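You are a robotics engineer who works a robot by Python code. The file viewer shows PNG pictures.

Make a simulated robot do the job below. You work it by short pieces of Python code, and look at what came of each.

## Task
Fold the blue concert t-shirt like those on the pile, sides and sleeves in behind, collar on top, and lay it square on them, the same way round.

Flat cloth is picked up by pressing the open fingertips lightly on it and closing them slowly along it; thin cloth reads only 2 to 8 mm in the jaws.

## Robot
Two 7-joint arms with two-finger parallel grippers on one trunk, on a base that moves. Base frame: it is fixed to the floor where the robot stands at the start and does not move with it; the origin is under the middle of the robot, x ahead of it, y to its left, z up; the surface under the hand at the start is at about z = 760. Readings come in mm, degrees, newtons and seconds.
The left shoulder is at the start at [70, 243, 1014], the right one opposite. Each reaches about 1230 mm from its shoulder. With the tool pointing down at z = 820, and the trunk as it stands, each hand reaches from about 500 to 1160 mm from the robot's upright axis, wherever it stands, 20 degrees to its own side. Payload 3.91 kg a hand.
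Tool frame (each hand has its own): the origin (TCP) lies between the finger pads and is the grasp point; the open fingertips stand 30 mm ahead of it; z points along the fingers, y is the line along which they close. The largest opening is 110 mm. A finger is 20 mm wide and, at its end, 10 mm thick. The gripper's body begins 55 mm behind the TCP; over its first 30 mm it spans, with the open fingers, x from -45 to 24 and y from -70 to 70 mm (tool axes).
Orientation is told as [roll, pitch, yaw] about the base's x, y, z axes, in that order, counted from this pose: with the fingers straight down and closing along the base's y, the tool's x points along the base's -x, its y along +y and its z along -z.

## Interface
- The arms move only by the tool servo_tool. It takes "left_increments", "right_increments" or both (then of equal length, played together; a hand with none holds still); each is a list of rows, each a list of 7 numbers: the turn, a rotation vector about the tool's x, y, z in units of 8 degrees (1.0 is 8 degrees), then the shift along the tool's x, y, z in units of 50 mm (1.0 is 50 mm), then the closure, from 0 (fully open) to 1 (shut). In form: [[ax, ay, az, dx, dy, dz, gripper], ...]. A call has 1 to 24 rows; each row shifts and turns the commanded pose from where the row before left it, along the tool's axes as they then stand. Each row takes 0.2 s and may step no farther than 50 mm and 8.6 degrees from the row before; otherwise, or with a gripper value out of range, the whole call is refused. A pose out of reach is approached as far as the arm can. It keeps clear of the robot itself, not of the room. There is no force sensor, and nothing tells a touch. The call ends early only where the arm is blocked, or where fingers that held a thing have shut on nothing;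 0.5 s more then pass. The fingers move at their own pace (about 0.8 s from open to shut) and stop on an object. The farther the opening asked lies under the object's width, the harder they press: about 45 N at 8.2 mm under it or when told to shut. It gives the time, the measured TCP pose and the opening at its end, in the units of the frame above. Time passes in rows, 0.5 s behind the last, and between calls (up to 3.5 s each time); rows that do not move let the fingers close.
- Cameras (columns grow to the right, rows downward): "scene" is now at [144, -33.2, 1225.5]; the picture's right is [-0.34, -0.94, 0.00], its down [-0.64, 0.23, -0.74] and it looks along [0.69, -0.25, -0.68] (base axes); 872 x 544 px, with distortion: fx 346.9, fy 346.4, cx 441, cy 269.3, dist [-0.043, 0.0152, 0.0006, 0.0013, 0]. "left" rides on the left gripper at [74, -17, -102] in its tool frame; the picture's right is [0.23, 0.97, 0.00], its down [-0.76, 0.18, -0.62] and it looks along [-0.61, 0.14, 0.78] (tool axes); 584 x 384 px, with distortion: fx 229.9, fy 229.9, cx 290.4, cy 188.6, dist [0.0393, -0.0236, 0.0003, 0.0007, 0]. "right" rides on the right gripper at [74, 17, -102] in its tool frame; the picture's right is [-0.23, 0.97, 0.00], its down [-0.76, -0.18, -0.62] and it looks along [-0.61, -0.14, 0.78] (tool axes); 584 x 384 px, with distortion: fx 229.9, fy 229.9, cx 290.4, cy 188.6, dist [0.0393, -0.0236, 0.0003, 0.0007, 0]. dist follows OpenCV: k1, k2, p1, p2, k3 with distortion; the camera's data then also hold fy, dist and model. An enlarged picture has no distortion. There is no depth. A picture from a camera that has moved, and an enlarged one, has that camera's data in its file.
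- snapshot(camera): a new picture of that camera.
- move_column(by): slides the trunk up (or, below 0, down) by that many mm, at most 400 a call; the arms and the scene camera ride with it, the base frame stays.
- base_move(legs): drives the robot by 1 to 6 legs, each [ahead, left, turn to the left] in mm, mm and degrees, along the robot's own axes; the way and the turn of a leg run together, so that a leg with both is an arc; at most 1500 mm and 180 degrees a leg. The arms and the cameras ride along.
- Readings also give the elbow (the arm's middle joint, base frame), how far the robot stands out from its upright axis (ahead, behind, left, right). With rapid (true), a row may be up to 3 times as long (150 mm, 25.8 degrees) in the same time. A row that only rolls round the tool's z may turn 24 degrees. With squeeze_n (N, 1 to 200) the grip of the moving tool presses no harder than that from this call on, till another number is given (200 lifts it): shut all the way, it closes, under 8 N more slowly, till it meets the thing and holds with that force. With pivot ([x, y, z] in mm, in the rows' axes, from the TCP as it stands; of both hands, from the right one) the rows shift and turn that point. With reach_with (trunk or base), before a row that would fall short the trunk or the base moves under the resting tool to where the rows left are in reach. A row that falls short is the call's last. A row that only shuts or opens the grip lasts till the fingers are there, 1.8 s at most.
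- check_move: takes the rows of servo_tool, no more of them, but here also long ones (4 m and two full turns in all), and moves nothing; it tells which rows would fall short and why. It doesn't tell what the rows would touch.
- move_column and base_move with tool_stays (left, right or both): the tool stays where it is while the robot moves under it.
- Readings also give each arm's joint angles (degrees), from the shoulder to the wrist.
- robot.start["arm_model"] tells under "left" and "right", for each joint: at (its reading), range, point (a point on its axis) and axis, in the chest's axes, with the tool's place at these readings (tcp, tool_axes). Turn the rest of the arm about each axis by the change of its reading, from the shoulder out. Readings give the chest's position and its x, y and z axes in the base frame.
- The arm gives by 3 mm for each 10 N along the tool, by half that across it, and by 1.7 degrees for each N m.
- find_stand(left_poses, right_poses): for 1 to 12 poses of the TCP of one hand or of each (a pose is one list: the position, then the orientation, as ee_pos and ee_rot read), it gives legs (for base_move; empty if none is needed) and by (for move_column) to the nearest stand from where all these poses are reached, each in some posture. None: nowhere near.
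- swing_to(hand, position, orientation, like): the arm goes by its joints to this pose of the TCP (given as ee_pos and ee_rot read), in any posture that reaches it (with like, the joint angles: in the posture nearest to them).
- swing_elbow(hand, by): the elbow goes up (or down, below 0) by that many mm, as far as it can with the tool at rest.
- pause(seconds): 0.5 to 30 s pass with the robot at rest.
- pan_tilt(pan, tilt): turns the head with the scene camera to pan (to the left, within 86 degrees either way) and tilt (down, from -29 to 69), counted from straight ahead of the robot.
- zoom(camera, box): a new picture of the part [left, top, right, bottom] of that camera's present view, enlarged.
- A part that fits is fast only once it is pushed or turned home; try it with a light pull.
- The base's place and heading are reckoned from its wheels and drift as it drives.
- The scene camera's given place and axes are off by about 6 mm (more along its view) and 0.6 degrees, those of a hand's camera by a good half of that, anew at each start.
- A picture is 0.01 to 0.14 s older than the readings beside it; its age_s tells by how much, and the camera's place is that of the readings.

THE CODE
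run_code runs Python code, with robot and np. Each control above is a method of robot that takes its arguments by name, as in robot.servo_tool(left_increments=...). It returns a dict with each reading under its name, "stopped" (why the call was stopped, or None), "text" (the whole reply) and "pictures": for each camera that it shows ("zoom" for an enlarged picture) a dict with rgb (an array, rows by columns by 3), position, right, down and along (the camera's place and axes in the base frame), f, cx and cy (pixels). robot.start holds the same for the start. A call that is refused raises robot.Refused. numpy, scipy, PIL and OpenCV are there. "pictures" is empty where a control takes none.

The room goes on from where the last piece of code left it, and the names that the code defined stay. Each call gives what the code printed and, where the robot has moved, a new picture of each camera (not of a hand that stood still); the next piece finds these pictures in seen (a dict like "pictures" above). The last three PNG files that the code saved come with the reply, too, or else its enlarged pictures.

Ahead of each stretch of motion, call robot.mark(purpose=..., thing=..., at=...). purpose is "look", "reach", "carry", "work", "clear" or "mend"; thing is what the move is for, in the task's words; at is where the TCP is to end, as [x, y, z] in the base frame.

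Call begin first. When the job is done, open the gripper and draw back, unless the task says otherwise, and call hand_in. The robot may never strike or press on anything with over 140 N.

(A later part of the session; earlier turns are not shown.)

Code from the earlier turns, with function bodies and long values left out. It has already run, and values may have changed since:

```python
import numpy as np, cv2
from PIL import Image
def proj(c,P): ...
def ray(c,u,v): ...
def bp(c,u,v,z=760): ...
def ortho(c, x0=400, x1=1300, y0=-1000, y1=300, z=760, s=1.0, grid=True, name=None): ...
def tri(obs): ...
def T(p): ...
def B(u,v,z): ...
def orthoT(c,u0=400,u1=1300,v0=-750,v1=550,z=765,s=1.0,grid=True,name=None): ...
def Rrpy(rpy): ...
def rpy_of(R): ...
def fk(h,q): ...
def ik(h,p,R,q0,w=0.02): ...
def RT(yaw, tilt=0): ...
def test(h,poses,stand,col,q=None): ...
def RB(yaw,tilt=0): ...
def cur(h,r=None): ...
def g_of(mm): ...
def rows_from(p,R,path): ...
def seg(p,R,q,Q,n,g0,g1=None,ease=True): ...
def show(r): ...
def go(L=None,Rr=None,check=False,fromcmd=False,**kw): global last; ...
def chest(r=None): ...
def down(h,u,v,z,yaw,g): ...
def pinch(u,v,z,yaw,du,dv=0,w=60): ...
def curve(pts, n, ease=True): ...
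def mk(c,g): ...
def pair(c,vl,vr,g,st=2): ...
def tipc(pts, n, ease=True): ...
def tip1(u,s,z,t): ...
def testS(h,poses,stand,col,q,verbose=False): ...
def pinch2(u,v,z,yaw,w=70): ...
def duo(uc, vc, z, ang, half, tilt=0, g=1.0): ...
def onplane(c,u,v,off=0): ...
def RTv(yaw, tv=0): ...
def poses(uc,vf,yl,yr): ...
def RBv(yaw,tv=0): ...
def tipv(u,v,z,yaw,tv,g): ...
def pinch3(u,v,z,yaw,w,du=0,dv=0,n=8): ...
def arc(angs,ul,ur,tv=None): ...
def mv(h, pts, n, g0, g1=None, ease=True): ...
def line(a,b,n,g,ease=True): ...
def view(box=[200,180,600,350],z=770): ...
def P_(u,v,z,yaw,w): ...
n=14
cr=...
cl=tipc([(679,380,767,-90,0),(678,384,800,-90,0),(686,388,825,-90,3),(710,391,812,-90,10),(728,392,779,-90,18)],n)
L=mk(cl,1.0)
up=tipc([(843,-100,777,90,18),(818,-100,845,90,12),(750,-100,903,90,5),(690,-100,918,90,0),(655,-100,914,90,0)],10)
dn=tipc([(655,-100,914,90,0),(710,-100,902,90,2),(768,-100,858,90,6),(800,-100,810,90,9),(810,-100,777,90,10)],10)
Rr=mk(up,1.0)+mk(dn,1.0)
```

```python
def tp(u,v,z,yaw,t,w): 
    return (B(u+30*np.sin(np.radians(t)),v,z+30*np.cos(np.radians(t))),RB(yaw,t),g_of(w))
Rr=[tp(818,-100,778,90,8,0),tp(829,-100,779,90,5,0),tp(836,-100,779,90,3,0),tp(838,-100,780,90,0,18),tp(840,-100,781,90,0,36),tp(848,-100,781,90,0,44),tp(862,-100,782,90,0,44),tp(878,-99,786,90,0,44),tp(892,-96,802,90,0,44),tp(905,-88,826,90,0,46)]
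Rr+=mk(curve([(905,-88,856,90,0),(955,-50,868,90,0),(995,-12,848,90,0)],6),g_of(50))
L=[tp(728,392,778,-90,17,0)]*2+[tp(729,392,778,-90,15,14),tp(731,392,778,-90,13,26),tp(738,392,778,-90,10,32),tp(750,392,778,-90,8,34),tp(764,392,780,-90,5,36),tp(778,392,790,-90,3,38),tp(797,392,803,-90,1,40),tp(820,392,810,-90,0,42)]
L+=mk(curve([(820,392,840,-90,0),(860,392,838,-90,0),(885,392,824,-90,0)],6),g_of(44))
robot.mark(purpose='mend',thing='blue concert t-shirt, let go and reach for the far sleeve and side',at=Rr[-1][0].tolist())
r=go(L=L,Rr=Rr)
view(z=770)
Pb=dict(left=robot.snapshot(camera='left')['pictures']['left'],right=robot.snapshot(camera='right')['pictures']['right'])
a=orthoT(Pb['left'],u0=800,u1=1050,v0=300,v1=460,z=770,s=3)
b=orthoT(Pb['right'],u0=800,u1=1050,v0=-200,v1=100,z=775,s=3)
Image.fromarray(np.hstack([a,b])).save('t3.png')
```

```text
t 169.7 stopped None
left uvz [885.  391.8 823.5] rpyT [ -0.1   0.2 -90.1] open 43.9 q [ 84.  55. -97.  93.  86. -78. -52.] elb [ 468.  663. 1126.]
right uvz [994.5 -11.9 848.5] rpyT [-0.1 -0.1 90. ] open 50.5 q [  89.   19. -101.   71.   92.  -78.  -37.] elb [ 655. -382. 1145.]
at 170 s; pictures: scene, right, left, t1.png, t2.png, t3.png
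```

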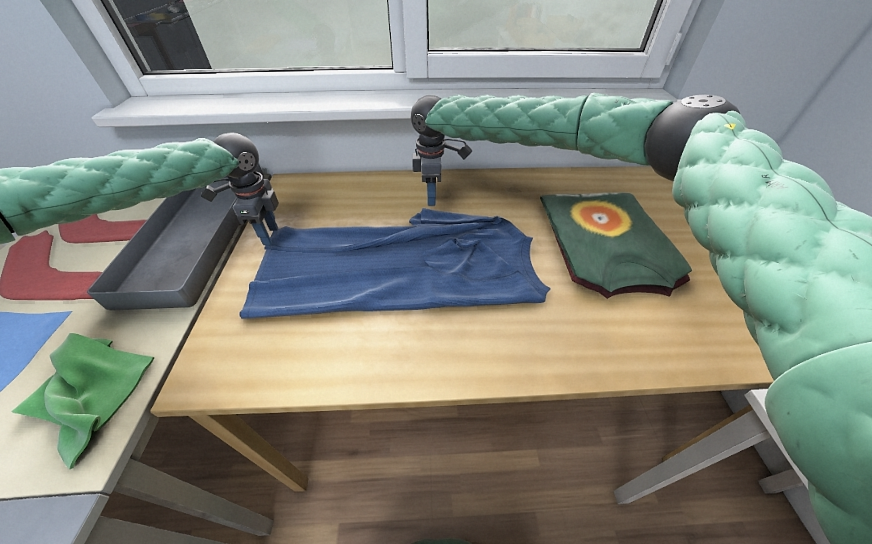

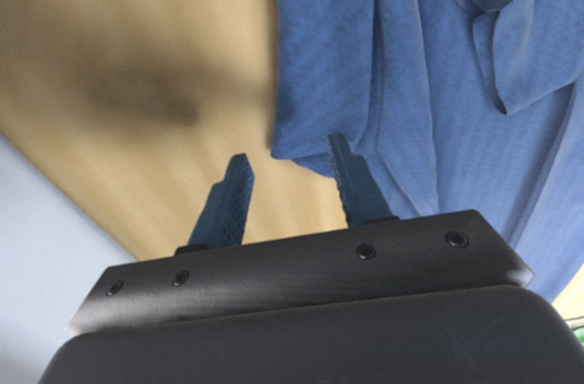

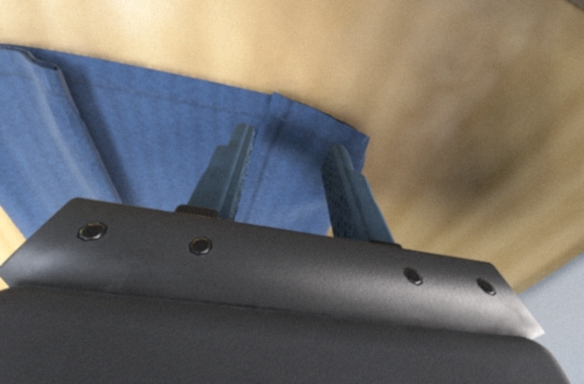

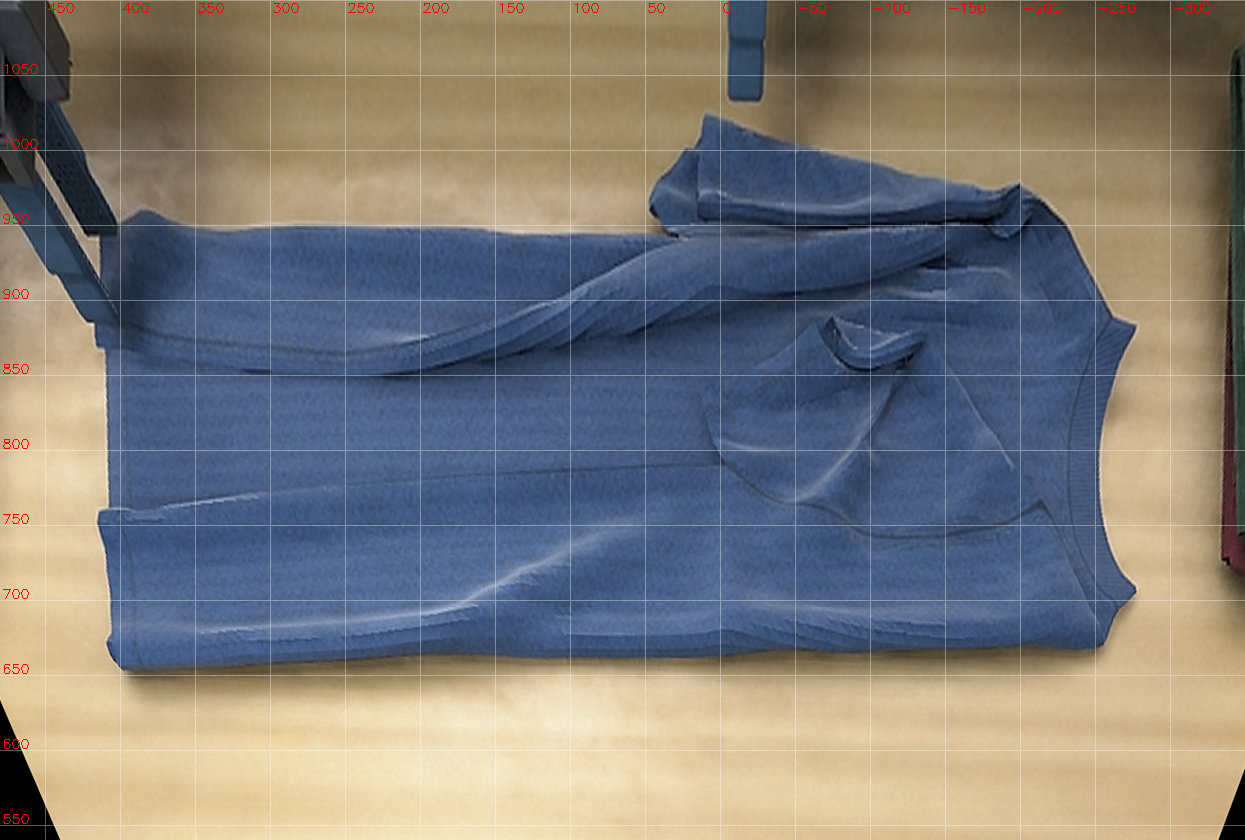

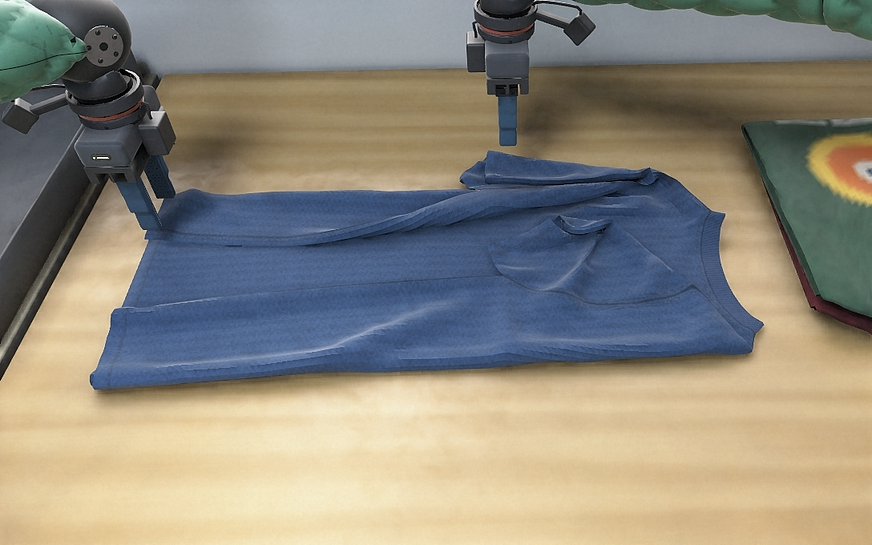

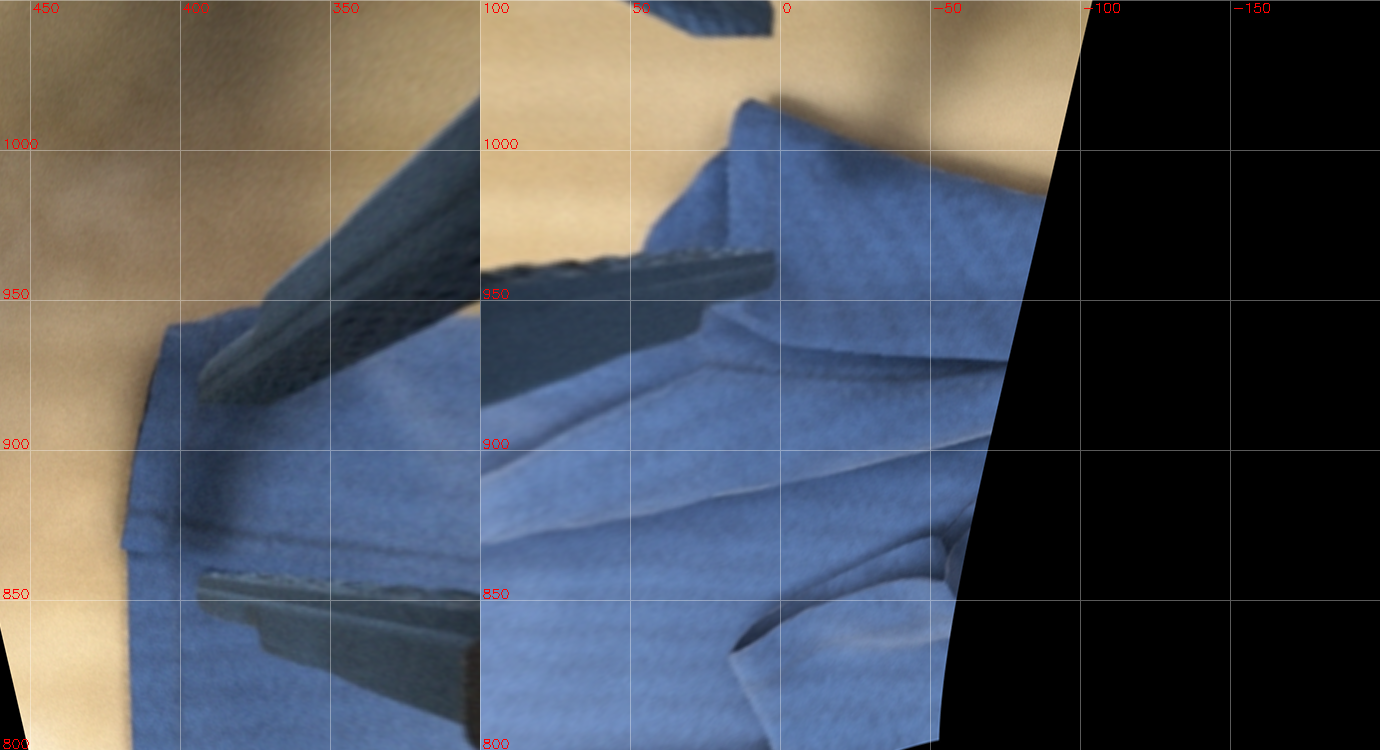

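```python
za=robot.zoom(camera='scene',box=[400,198,475,245])
zb=robot.zoom(camera='right',box=[255,60,440,230])
zc=robot.zoom(camera='scene',box=[455,200,545,256])
```

```text
at 170 s; pictures: 151_zoom.png, 152_zoom.png, 153_zoom.png
```

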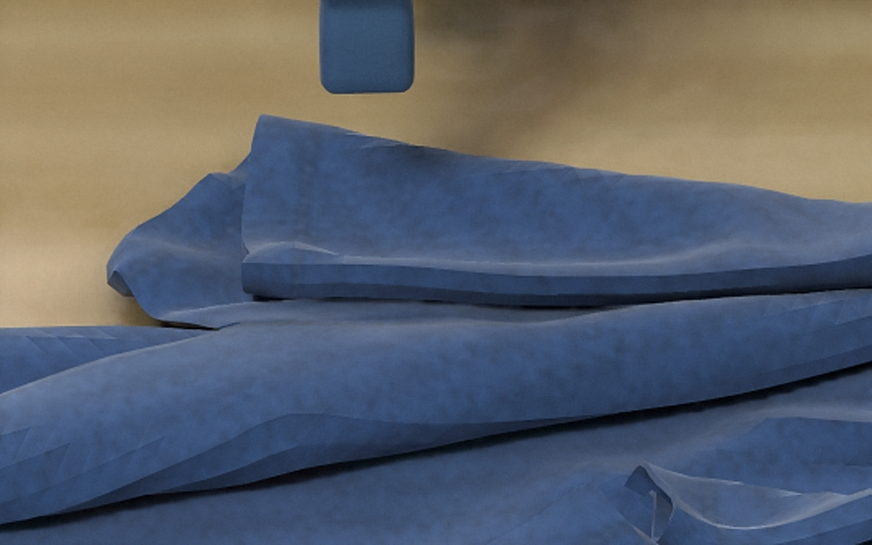

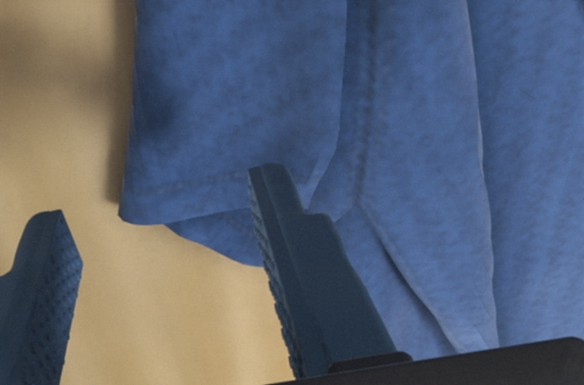

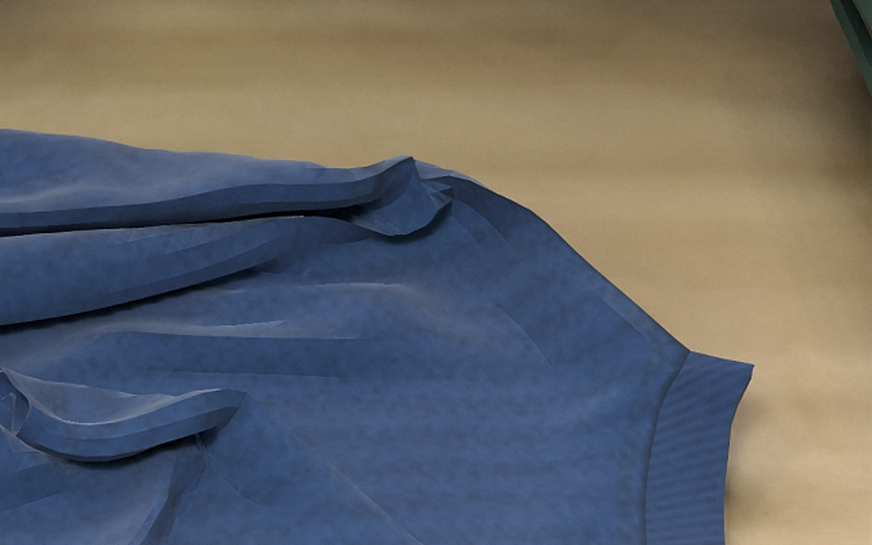

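```python
Rr=mv('right',[(1002,-5,825,90,0),(1004,-3,806,90,0)],4,g_of(50),g_of(40))+[P_(1004,-3,799,90,40),P_(1004,-3,795,90,40),P_(1004,-3,795,90,40)]
Rr+=[P_(984+max(w,4)/2,-3,795,90,w) for w in (34,28,23,17,12,0,0)]
L=mv('left',[(881,396,812,-90,0),(879,399,804,-90,0)],4,g_of(44),g_of(42))+[P_(879,399,799,-90,42),P_(879,399,796,-90,42),P_(879,399,796,-90,42)]
L+=[P_(900-max(w,4)/2,399,796,-90,w) for w in (36,30,24,18,12,0,0)]
Rr+=line((986,-3,795,90,0),(980,-25,890,90,0),7,1.0); L+=line((898,399,796,-90,0),(900,399,812,-90,0),7,1.0)
robot.mark(purpose='mend',thing='blue concert t-shirt, pinch the far sleeve and side edge',at=Rr[-1][0].tolist())
r=go(L=L,Rr=Rr)
za=robot.zoom(camera='scene',box=[370,150,560,270])
zb=robot.zoom(camera='left',box=[180,65,420,215])
```

```text
t 174.3 stopped None
left uvz [900.8 399.3 811.9] rpyT [ -0.1  -0.3 -90.2] open 2.9 q [ 84.  54. -97.  90.  86. -77. -54.] elb [ 475.  656. 1120.]
right uvz [980.6 -25.3 889.2] rpyT [ 0.2  0.2 90. ] open 4.0 q [  91.   21. -100.   76.   93.  -80.  -36.] elb [ 649. -404. 1169.]
at 176 s; pictures: scene, right, left, 155_zoom.png, 156_zoom.png
```

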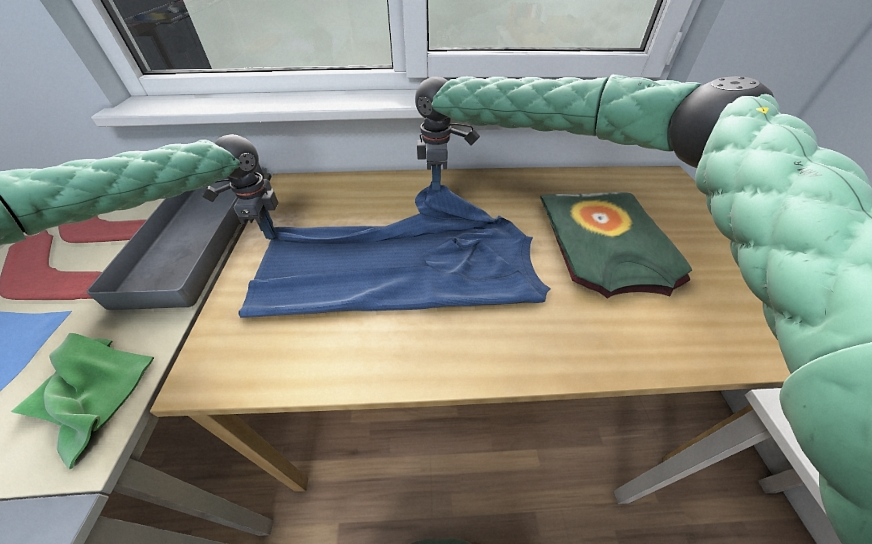

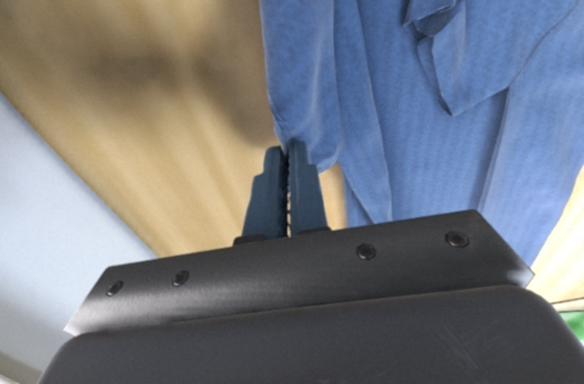

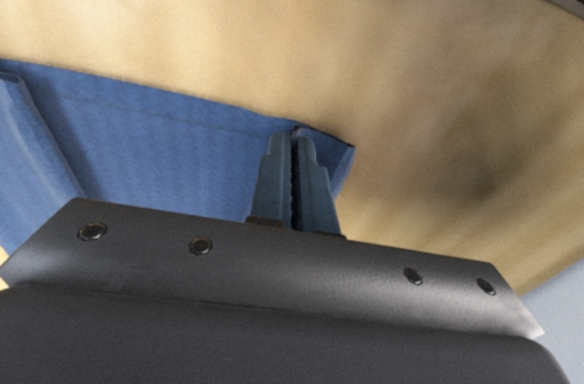

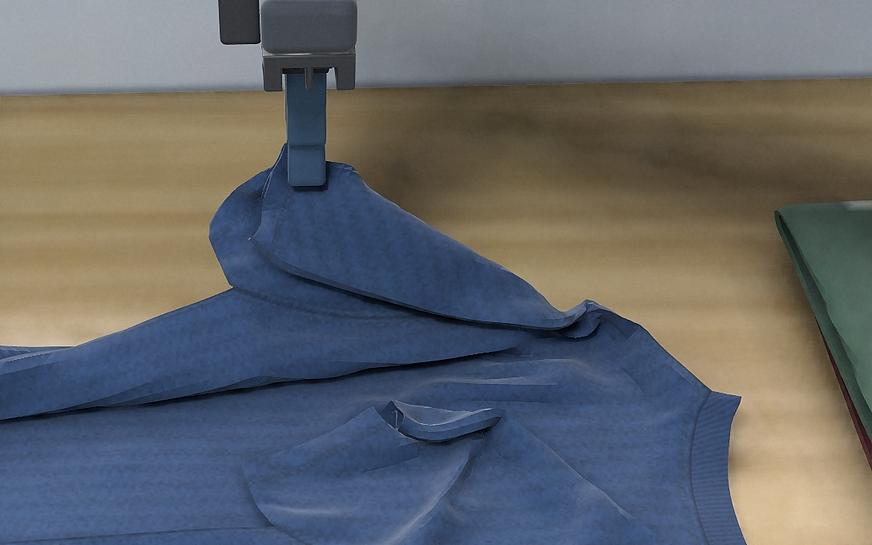

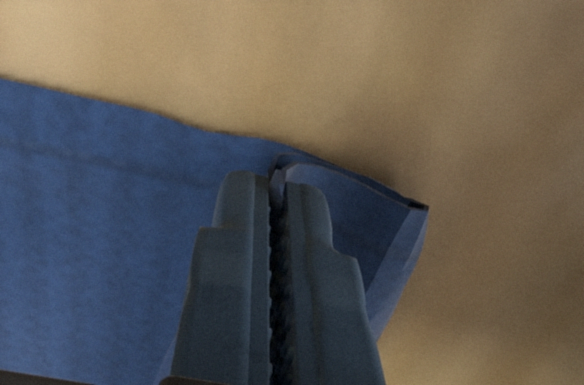

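```python
Rr=mv('right',[(975,-35,935,98,0),(955,-40,966,104,0),(930,-40,962,108,0)],8,1.0)
L=mv('left',[(903,398,835,-90,0),(900,397,852,-90,0)],8,1.0)
robot.mark(purpose='mend',thing='blue concert t-shirt, draw the far sleeve straight',at=Rr[-1][0].tolist())
r=go(L=L,Rr=Rr)
view(box=[200,130,600,350],z=766)
```

```text
t 178.9 stopped None
left uvz [899.6 396.5 853. ] rpyT [  0.1   0.  -89.8] open 2.9 q [ 86.  54. -96.  91.  87. -80. -53.] elb [ 472.  660. 1134.]
right uvz [929.4 -39.6 962.3] rpyT [-3.000e-01  1.000e-01  1.081e+02] open 4.0 q [ 96.  26. -99.  86.  95. -84. -49.] elb [ 631. -450. 1210.]
at 179 s; pictures: scene, right, left, t1.png, t2.png
```

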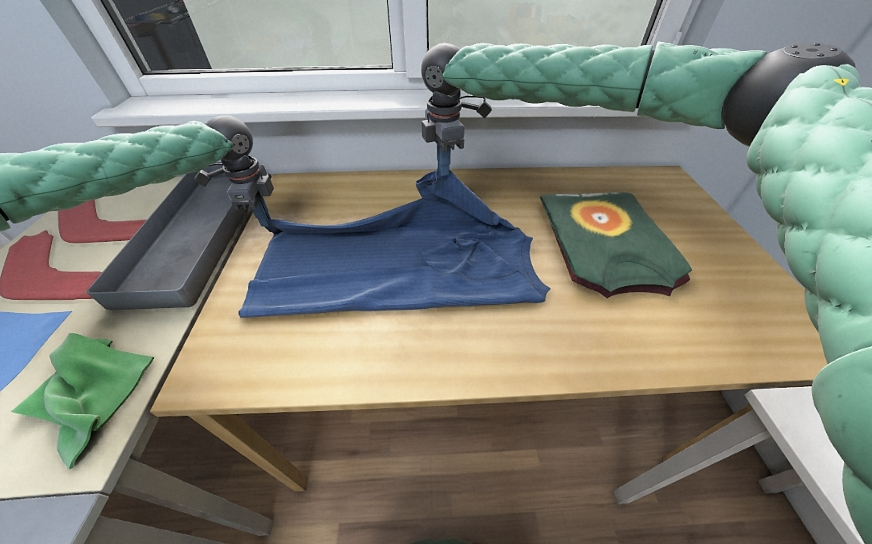

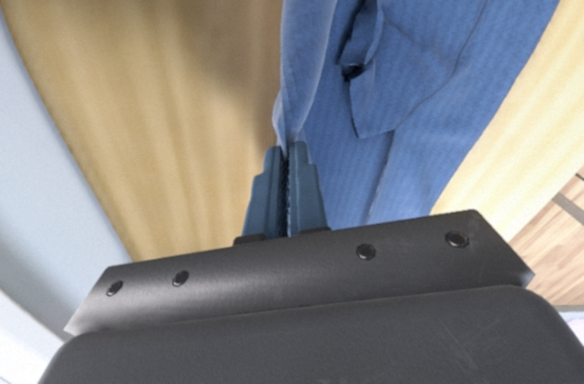

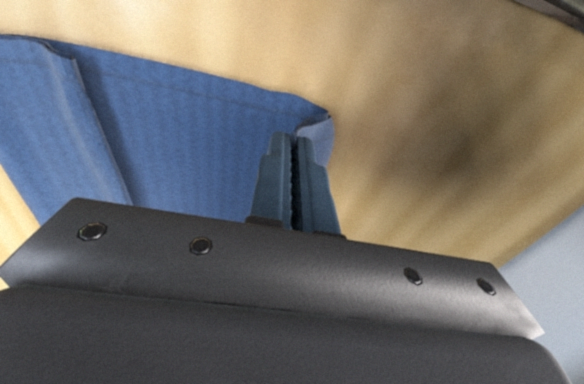

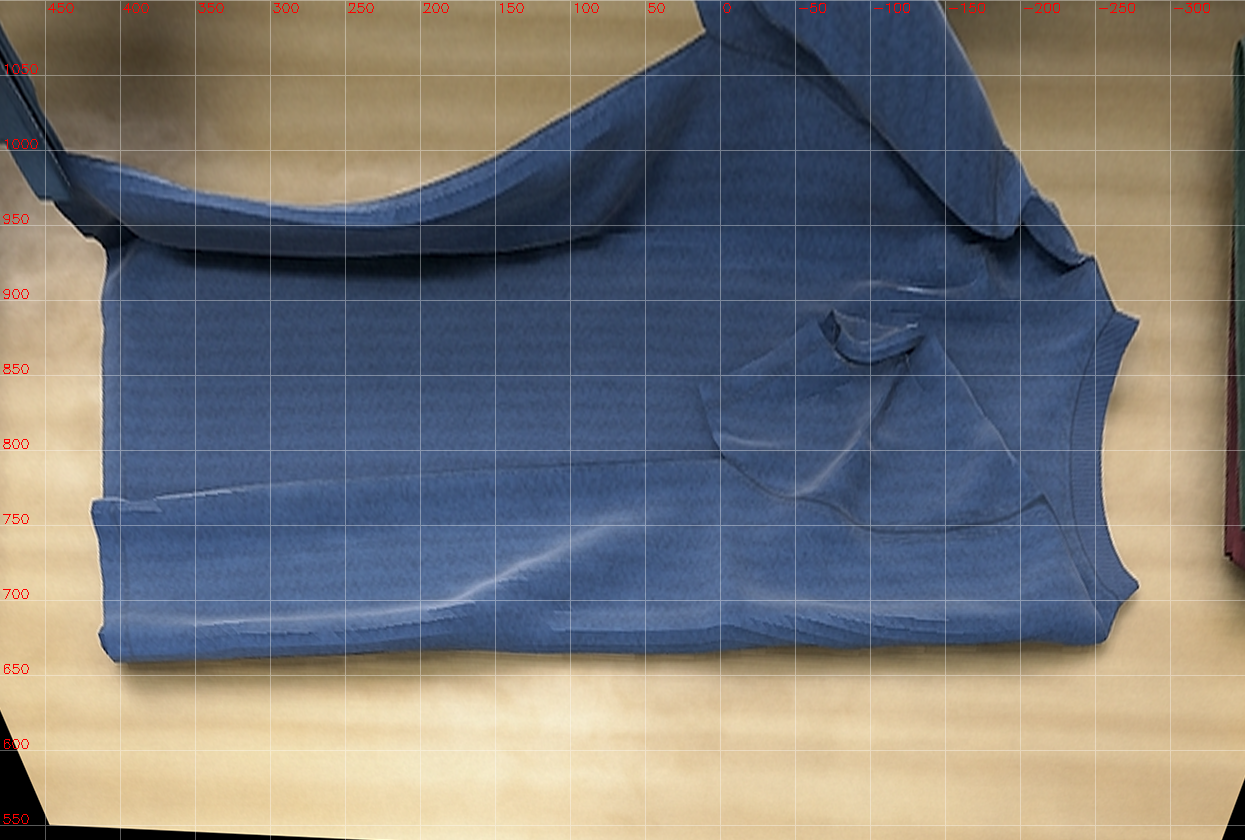

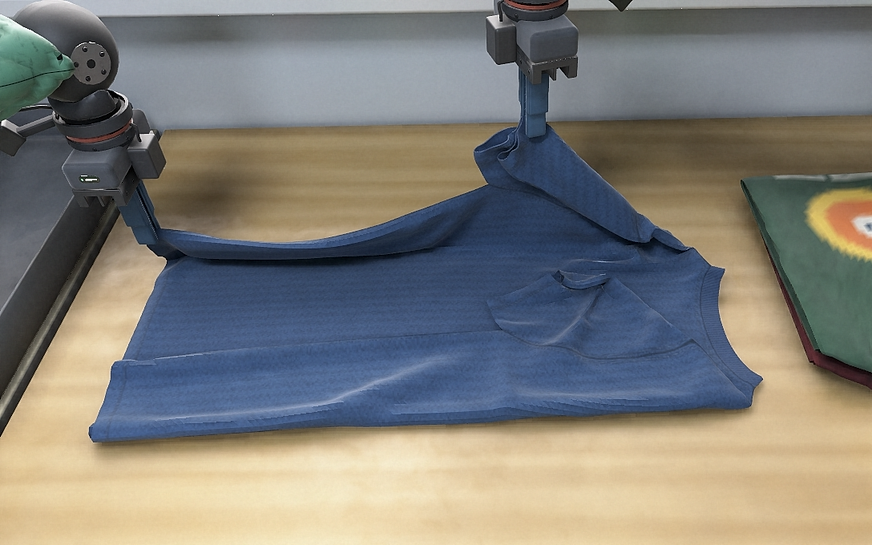

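```python
n=14
cr=tipc([(929,-40,932,108,0)]+[(928-166*np.cos(np.radians(a)),-41,764+167*np.sin(np.radians(a)),108+(90-a)*0.16,(90-a)*0.4) for a in (70,50,32,18)]+[(762,-42,783,121,32)],n)
cl=tipc([(899.6,396.5,823,-90,0),(885,397,819,-90,-4),(868,398,803,-90,-10),(857,399,779,-90,-16)],n)
L=mk(cl,1.0); Rr=mk(cr,1.0)
robot.mark(purpose='mend',thing='blue concert t-shirt, fold the far side and sleeve in',at=Rr[-1][0].tolist())
r=go(L=L,Rr=Rr)
view(z=772)
```

```text
t 182.2 stopped None
left uvz [848.3 399.2 808.1] rpyT [ 15.9  -0.1 -89.8] open 2.9 q [ 82.  62. -98. 105.  70. -65. -42.] elb [ 408.  703. 1119.]
right uvz [777.8 -40.8 808.7] rpyT [ 28.3 -15.9 117. ] open 4.0 q [  83.   28. -100.   90.  112.  -92.  -60.] elb [ 623. -463. 1097.]
at 182 s; pictures: scene, right, left, t1.png, t2.png
```

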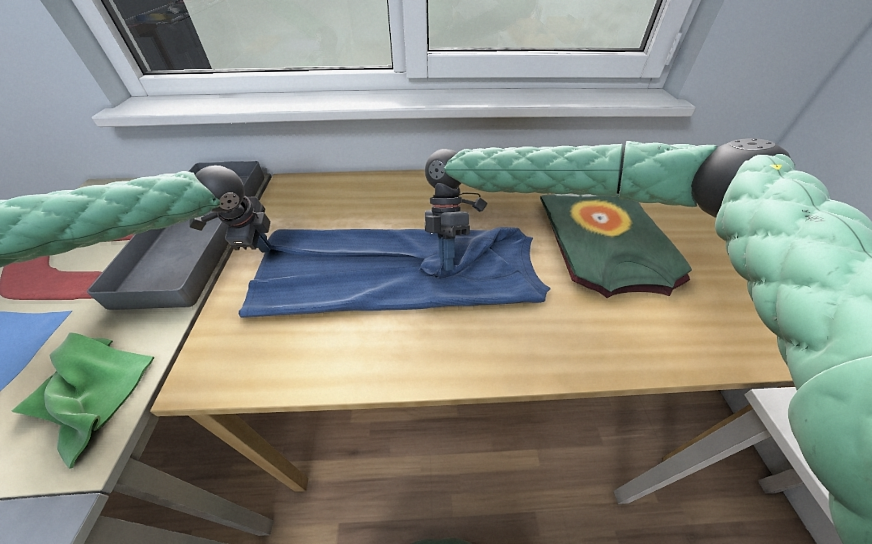

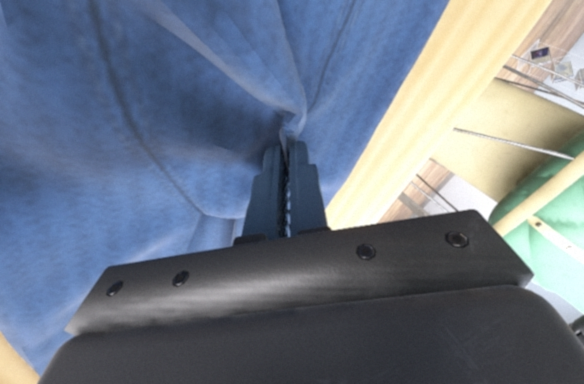

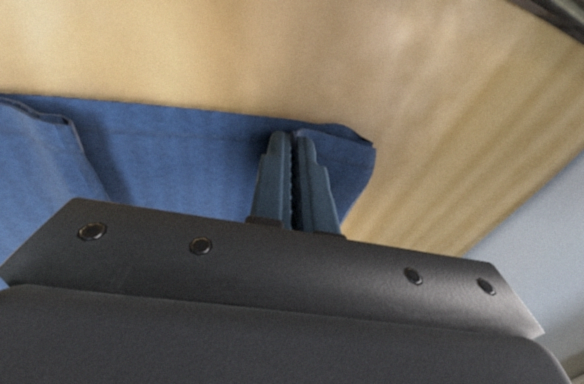

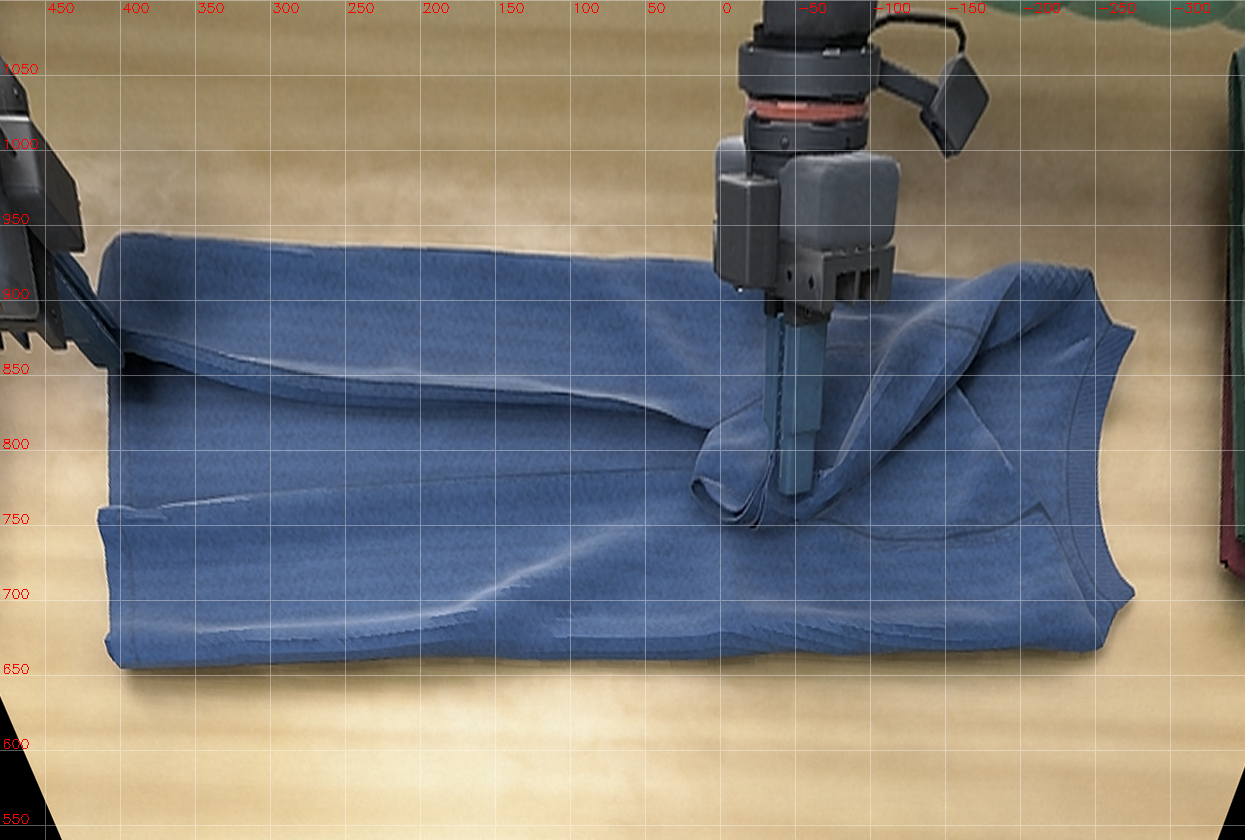

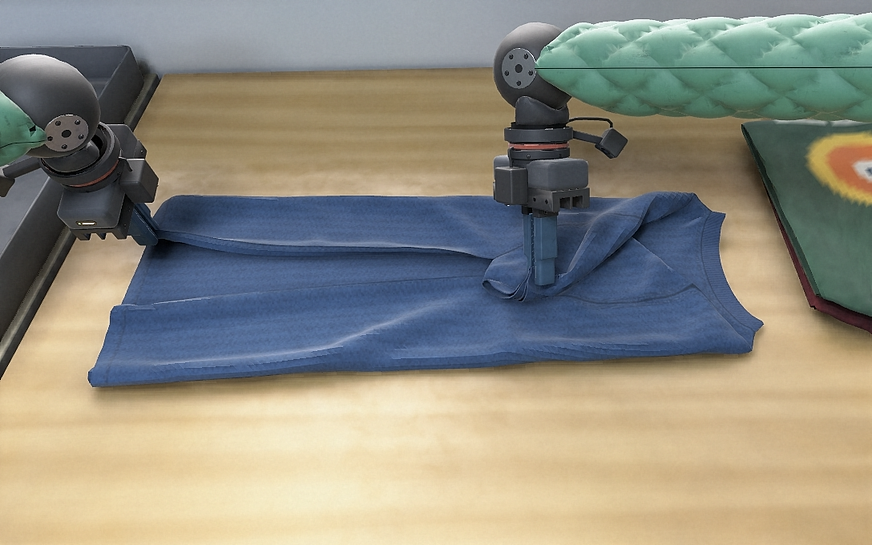

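```python
Rr=[tp(762,-42,784,121,24,0),tp(761,-42,785,121,16,0),tp(760,-42,785,121,8,0),tp(759,-42,785,121,0,0),tp(758,-43,785,121,-7,0),tp(757,-43,785,121,-10,18),tp(754,-45,785,121,-10,32),tp(744,-51,786,121,-9,36),tp(731,-58,789,121,-7,38),tp(720,-60,803,118,-4,40),tp(712,-50,828,110,0,44)]
L=[tp(853,399,779,-90,-16,0),tp(848,399,779,-90,-16,0),tp(844,399,779,-90,-16,0),tp(843,399,779,-90,-15,14),tp(841,399,779,-90,-13,26),tp(834,399,779,-90,-10,32),tp(822,399,779,-90,-8,34),tp(809,399,782,-90,-5,36),tp(802,399,795,-92,-2,38),tp(806,399,812,-98,0,42),tp(820,399,822,-106,0,44)]
R2=mk(curve([(712,-50,858,110,0),(700,40,885,92,0),(696,260,880,40,0),(695,398,835,0,0)],16),g_of(48))
L2=mk(curve([(820,399,852,-106,0),(880,399,850,-150,0),(892,399,835,-180,0)],12),g_of(48)); L2+=[L2[-1]]*4
robot.mark(purpose='mend',thing='blue concert t-shirt, let go of the far side and reach for the hem',at=R2[-1][0].tolist())
r=go(L=L,Rr=Rr)
r=go(L=L2,Rr=R2)
Pc=dict(left=robot.snapshot(camera='left')['pictures']['left'],right=robot.snapshot(camera='right')['pictures']['right'])
a=orthoT(Pc['left'],u0=620,u1=980,v0=200,v1=460,z=770,s=2.2)
b=orthoT(Pc['right'],u0=620,u1=980,v0=200,v1=460,z=770,s=2.2)
Image.fromarray(np.hstack([a,b])).save('t3.png')
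```

```text
Traceback (most recent call last):
  File "code64", line 7, in <module>
    r=go(L=L,Rr=Rr)
  File "code10", line 37, in go
    r=robot.servo_tool(**a,**kw); last=r
Refused: row 11 steps farther than a row can; nothing moved
at 182 s; pictures: scene
```

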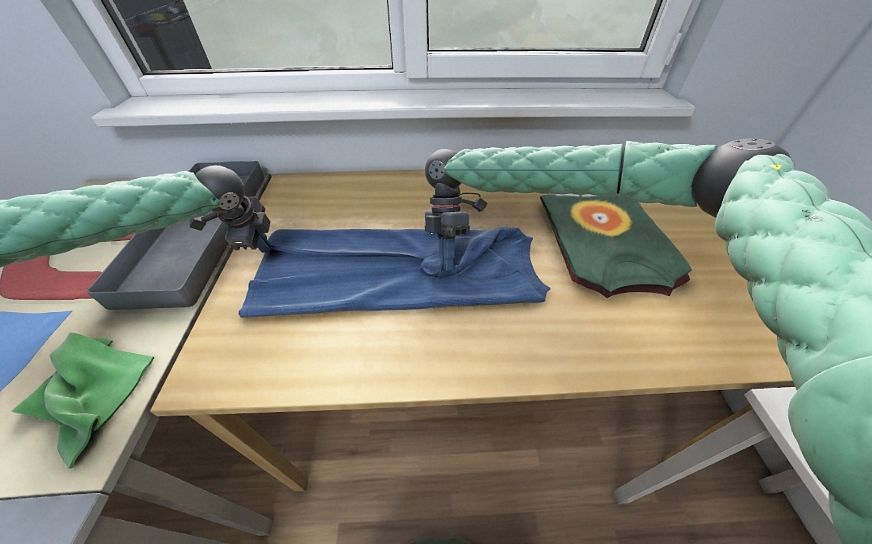

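```python
Rr[-1]=tp(712,-50,828,112,0,44); L[-1]=tp(820,399,822,-105,0,44)
robot.mark(purpose='mend',thing='blue concert t-shirt, let go of the far side',at=Rr[-1][0].tolist())
r=go(L=L,Rr=Rr)
view(z=772)
```

```text
t 185.6 stopped None
left uvz [820.1 398.6 850.7] rpyT [-1.000e-01  4.000e-01 -1.054e+02] open 44.9 q [ 86.  61. -98. 103.  85. -80. -63.] elb [ 421.  697. 1140.]
right uvz [711.6 -50.7 858. ] rpyT [  0.    0.  111.9] open 43.9 q [  90.   36. -103.  116.   84.  -78.  -30.] elb [ 592. -530. 1159.]
at 186 s; pictures: scene, right, left, t1.png, t2.png
```

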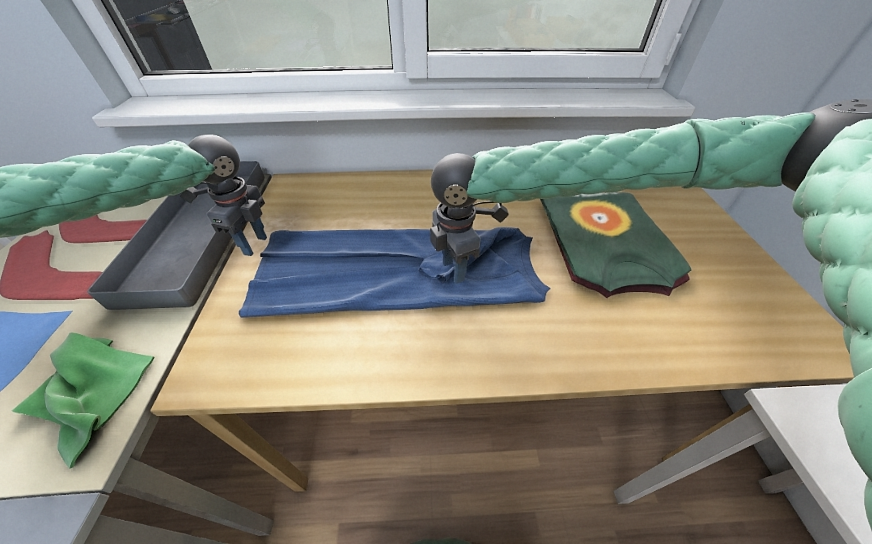

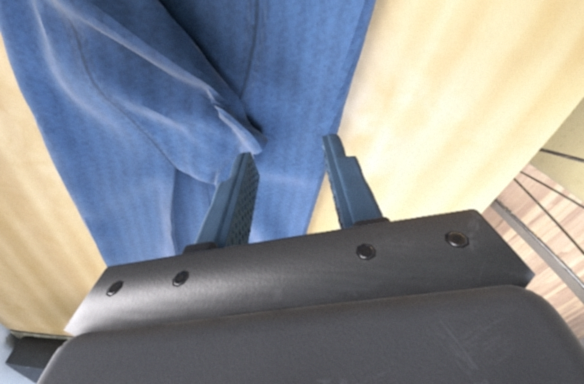

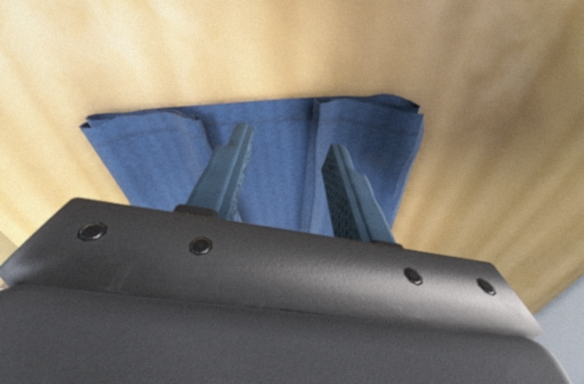

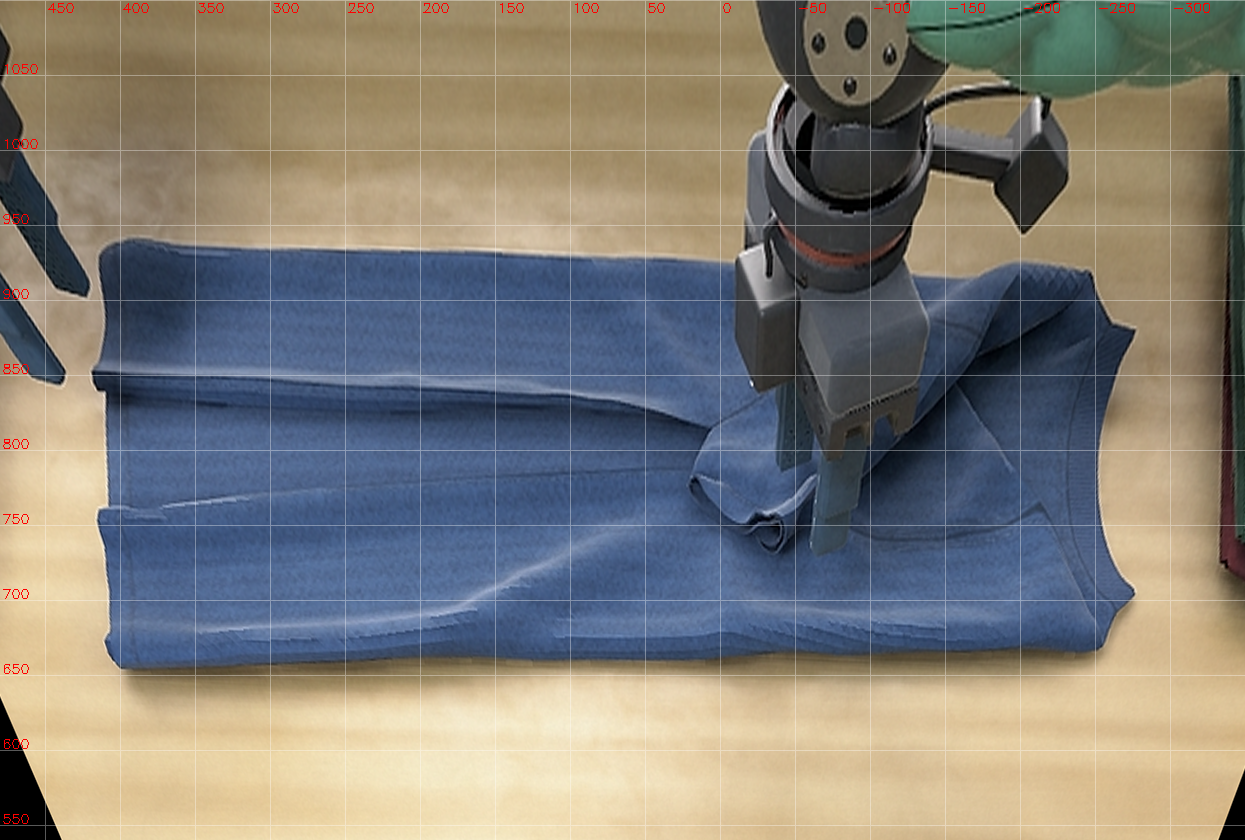

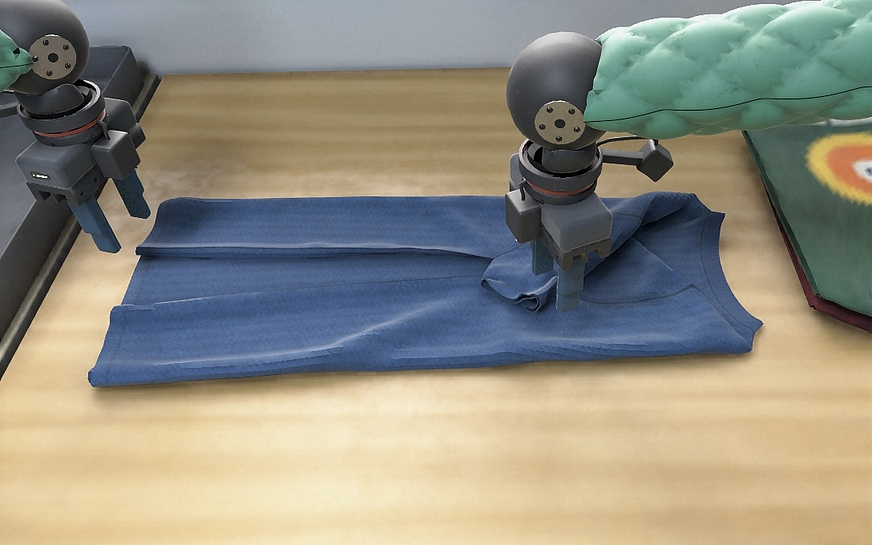

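```python
Pd=dict(seen)
zr=robot.zoom(camera='right',box=[0,0,340,240])['pictures']['zoom']
zs=robot.zoom(camera='scene',box=[410,235,490,290])['pictures']['zoom']
orthoT(Pd['right'],u0=660,u1=960,v0=-200,v1=80,z=788,s=3,name='t1.png')
Image.fromarray(zr['rgb']).save('t2.png'); Image.fromarray(zs['rgb']).save('t3.png')
print(T(tri([(Pd['right'],262,151),(Pd['scene'],441,279)])[0]).round(0),T(tri([(Pd['right'],216,185),(Pd['scene'],426,256.5)])[0]).round(0))
```

```text
[731. -29. 788.] [768.  -1. 816.]
at 186 s; pictures: t1.png, t2.png, t3.png
```

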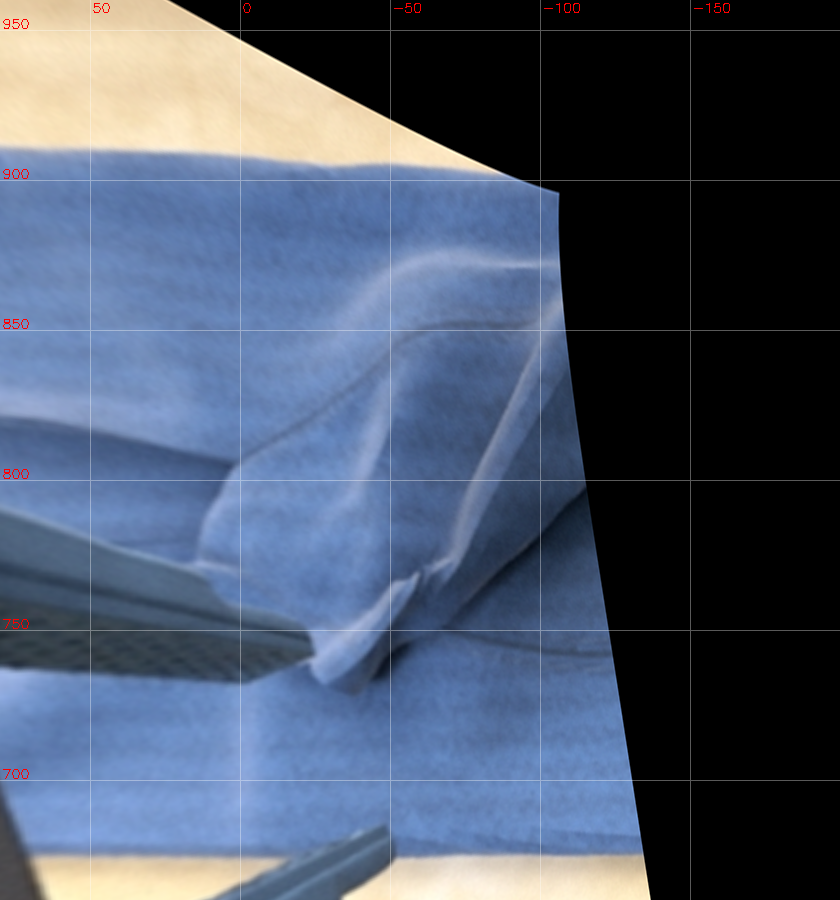

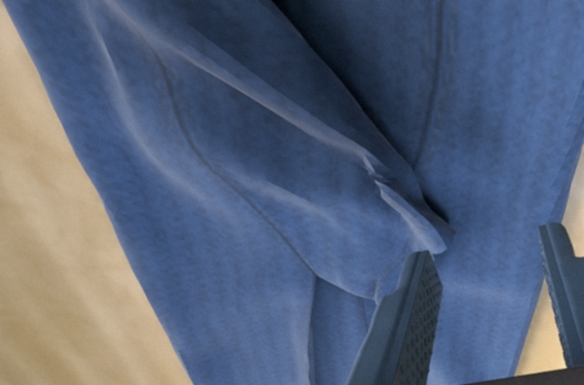

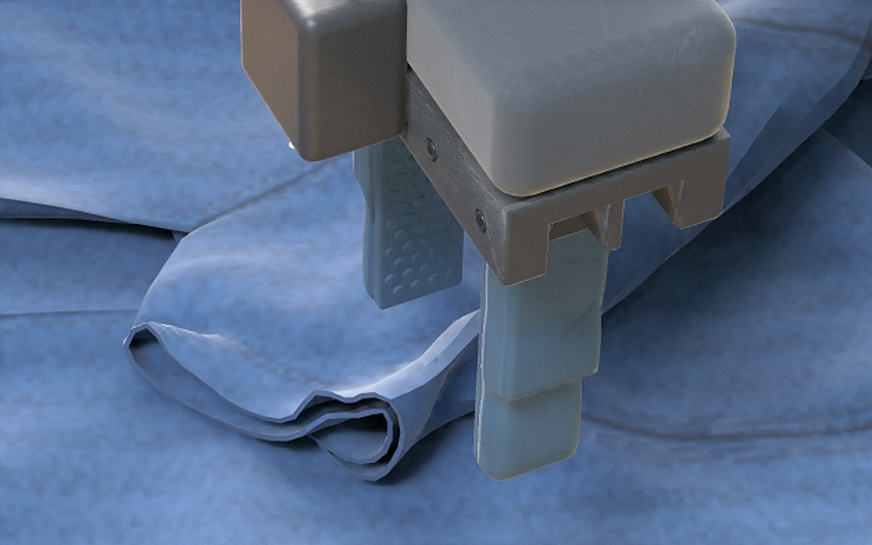

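```python
R2=mv('right',[(700,40,885,92,0),(696,260,880,40,0),(695,398,835,0,0)],18,g_of(44),g_of(48))
L2=mv('left',[(880,399,850,-150,0),(892,399,835,-180,0)],13,g_of(44),g_of(48)); L2+=[L2[-1]]*5
robot.mark(purpose='reach',thing='blue concert t-shirt, hem corners',at=R2[-1][0].tolist())
r=go(L=L2,Rr=R2)
Pc=dict(left=robot.snapshot(camera='left')['pictures']['left'],right=robot.snapshot(camera='right')['pictures']['right'])
a=orthoT(Pc['left'],u0=620,u1=980,v0=200,v1=460,z=770,s=2.2)
b=orthoT(Pc['right'],u0=620,u1=980,v0=200,v1=460,z=770,s=2.2)
Image.fromarray(np.hstack([a,b])).save('t3.png')
```

```text
t 189.8 stopped None
left uvz [892.8 399.6 835.4] rpyT [ 3.000e-01  1.000e-01 -1.796e+02] open 47.9 q [  86.   55.  -98.   92.   87.  -78. -142.] elb [ 470.  662. 1136.]
right uvz [695.9 397.5 835.7] rpyT [0.1 0.1 0.2] open 46.9 q [ 85. -11. -98.  78.  86. -81.  90.] elb [ 652. -102. 1110.]
at 190 s; pictures: scene, right, left, t3.png
```

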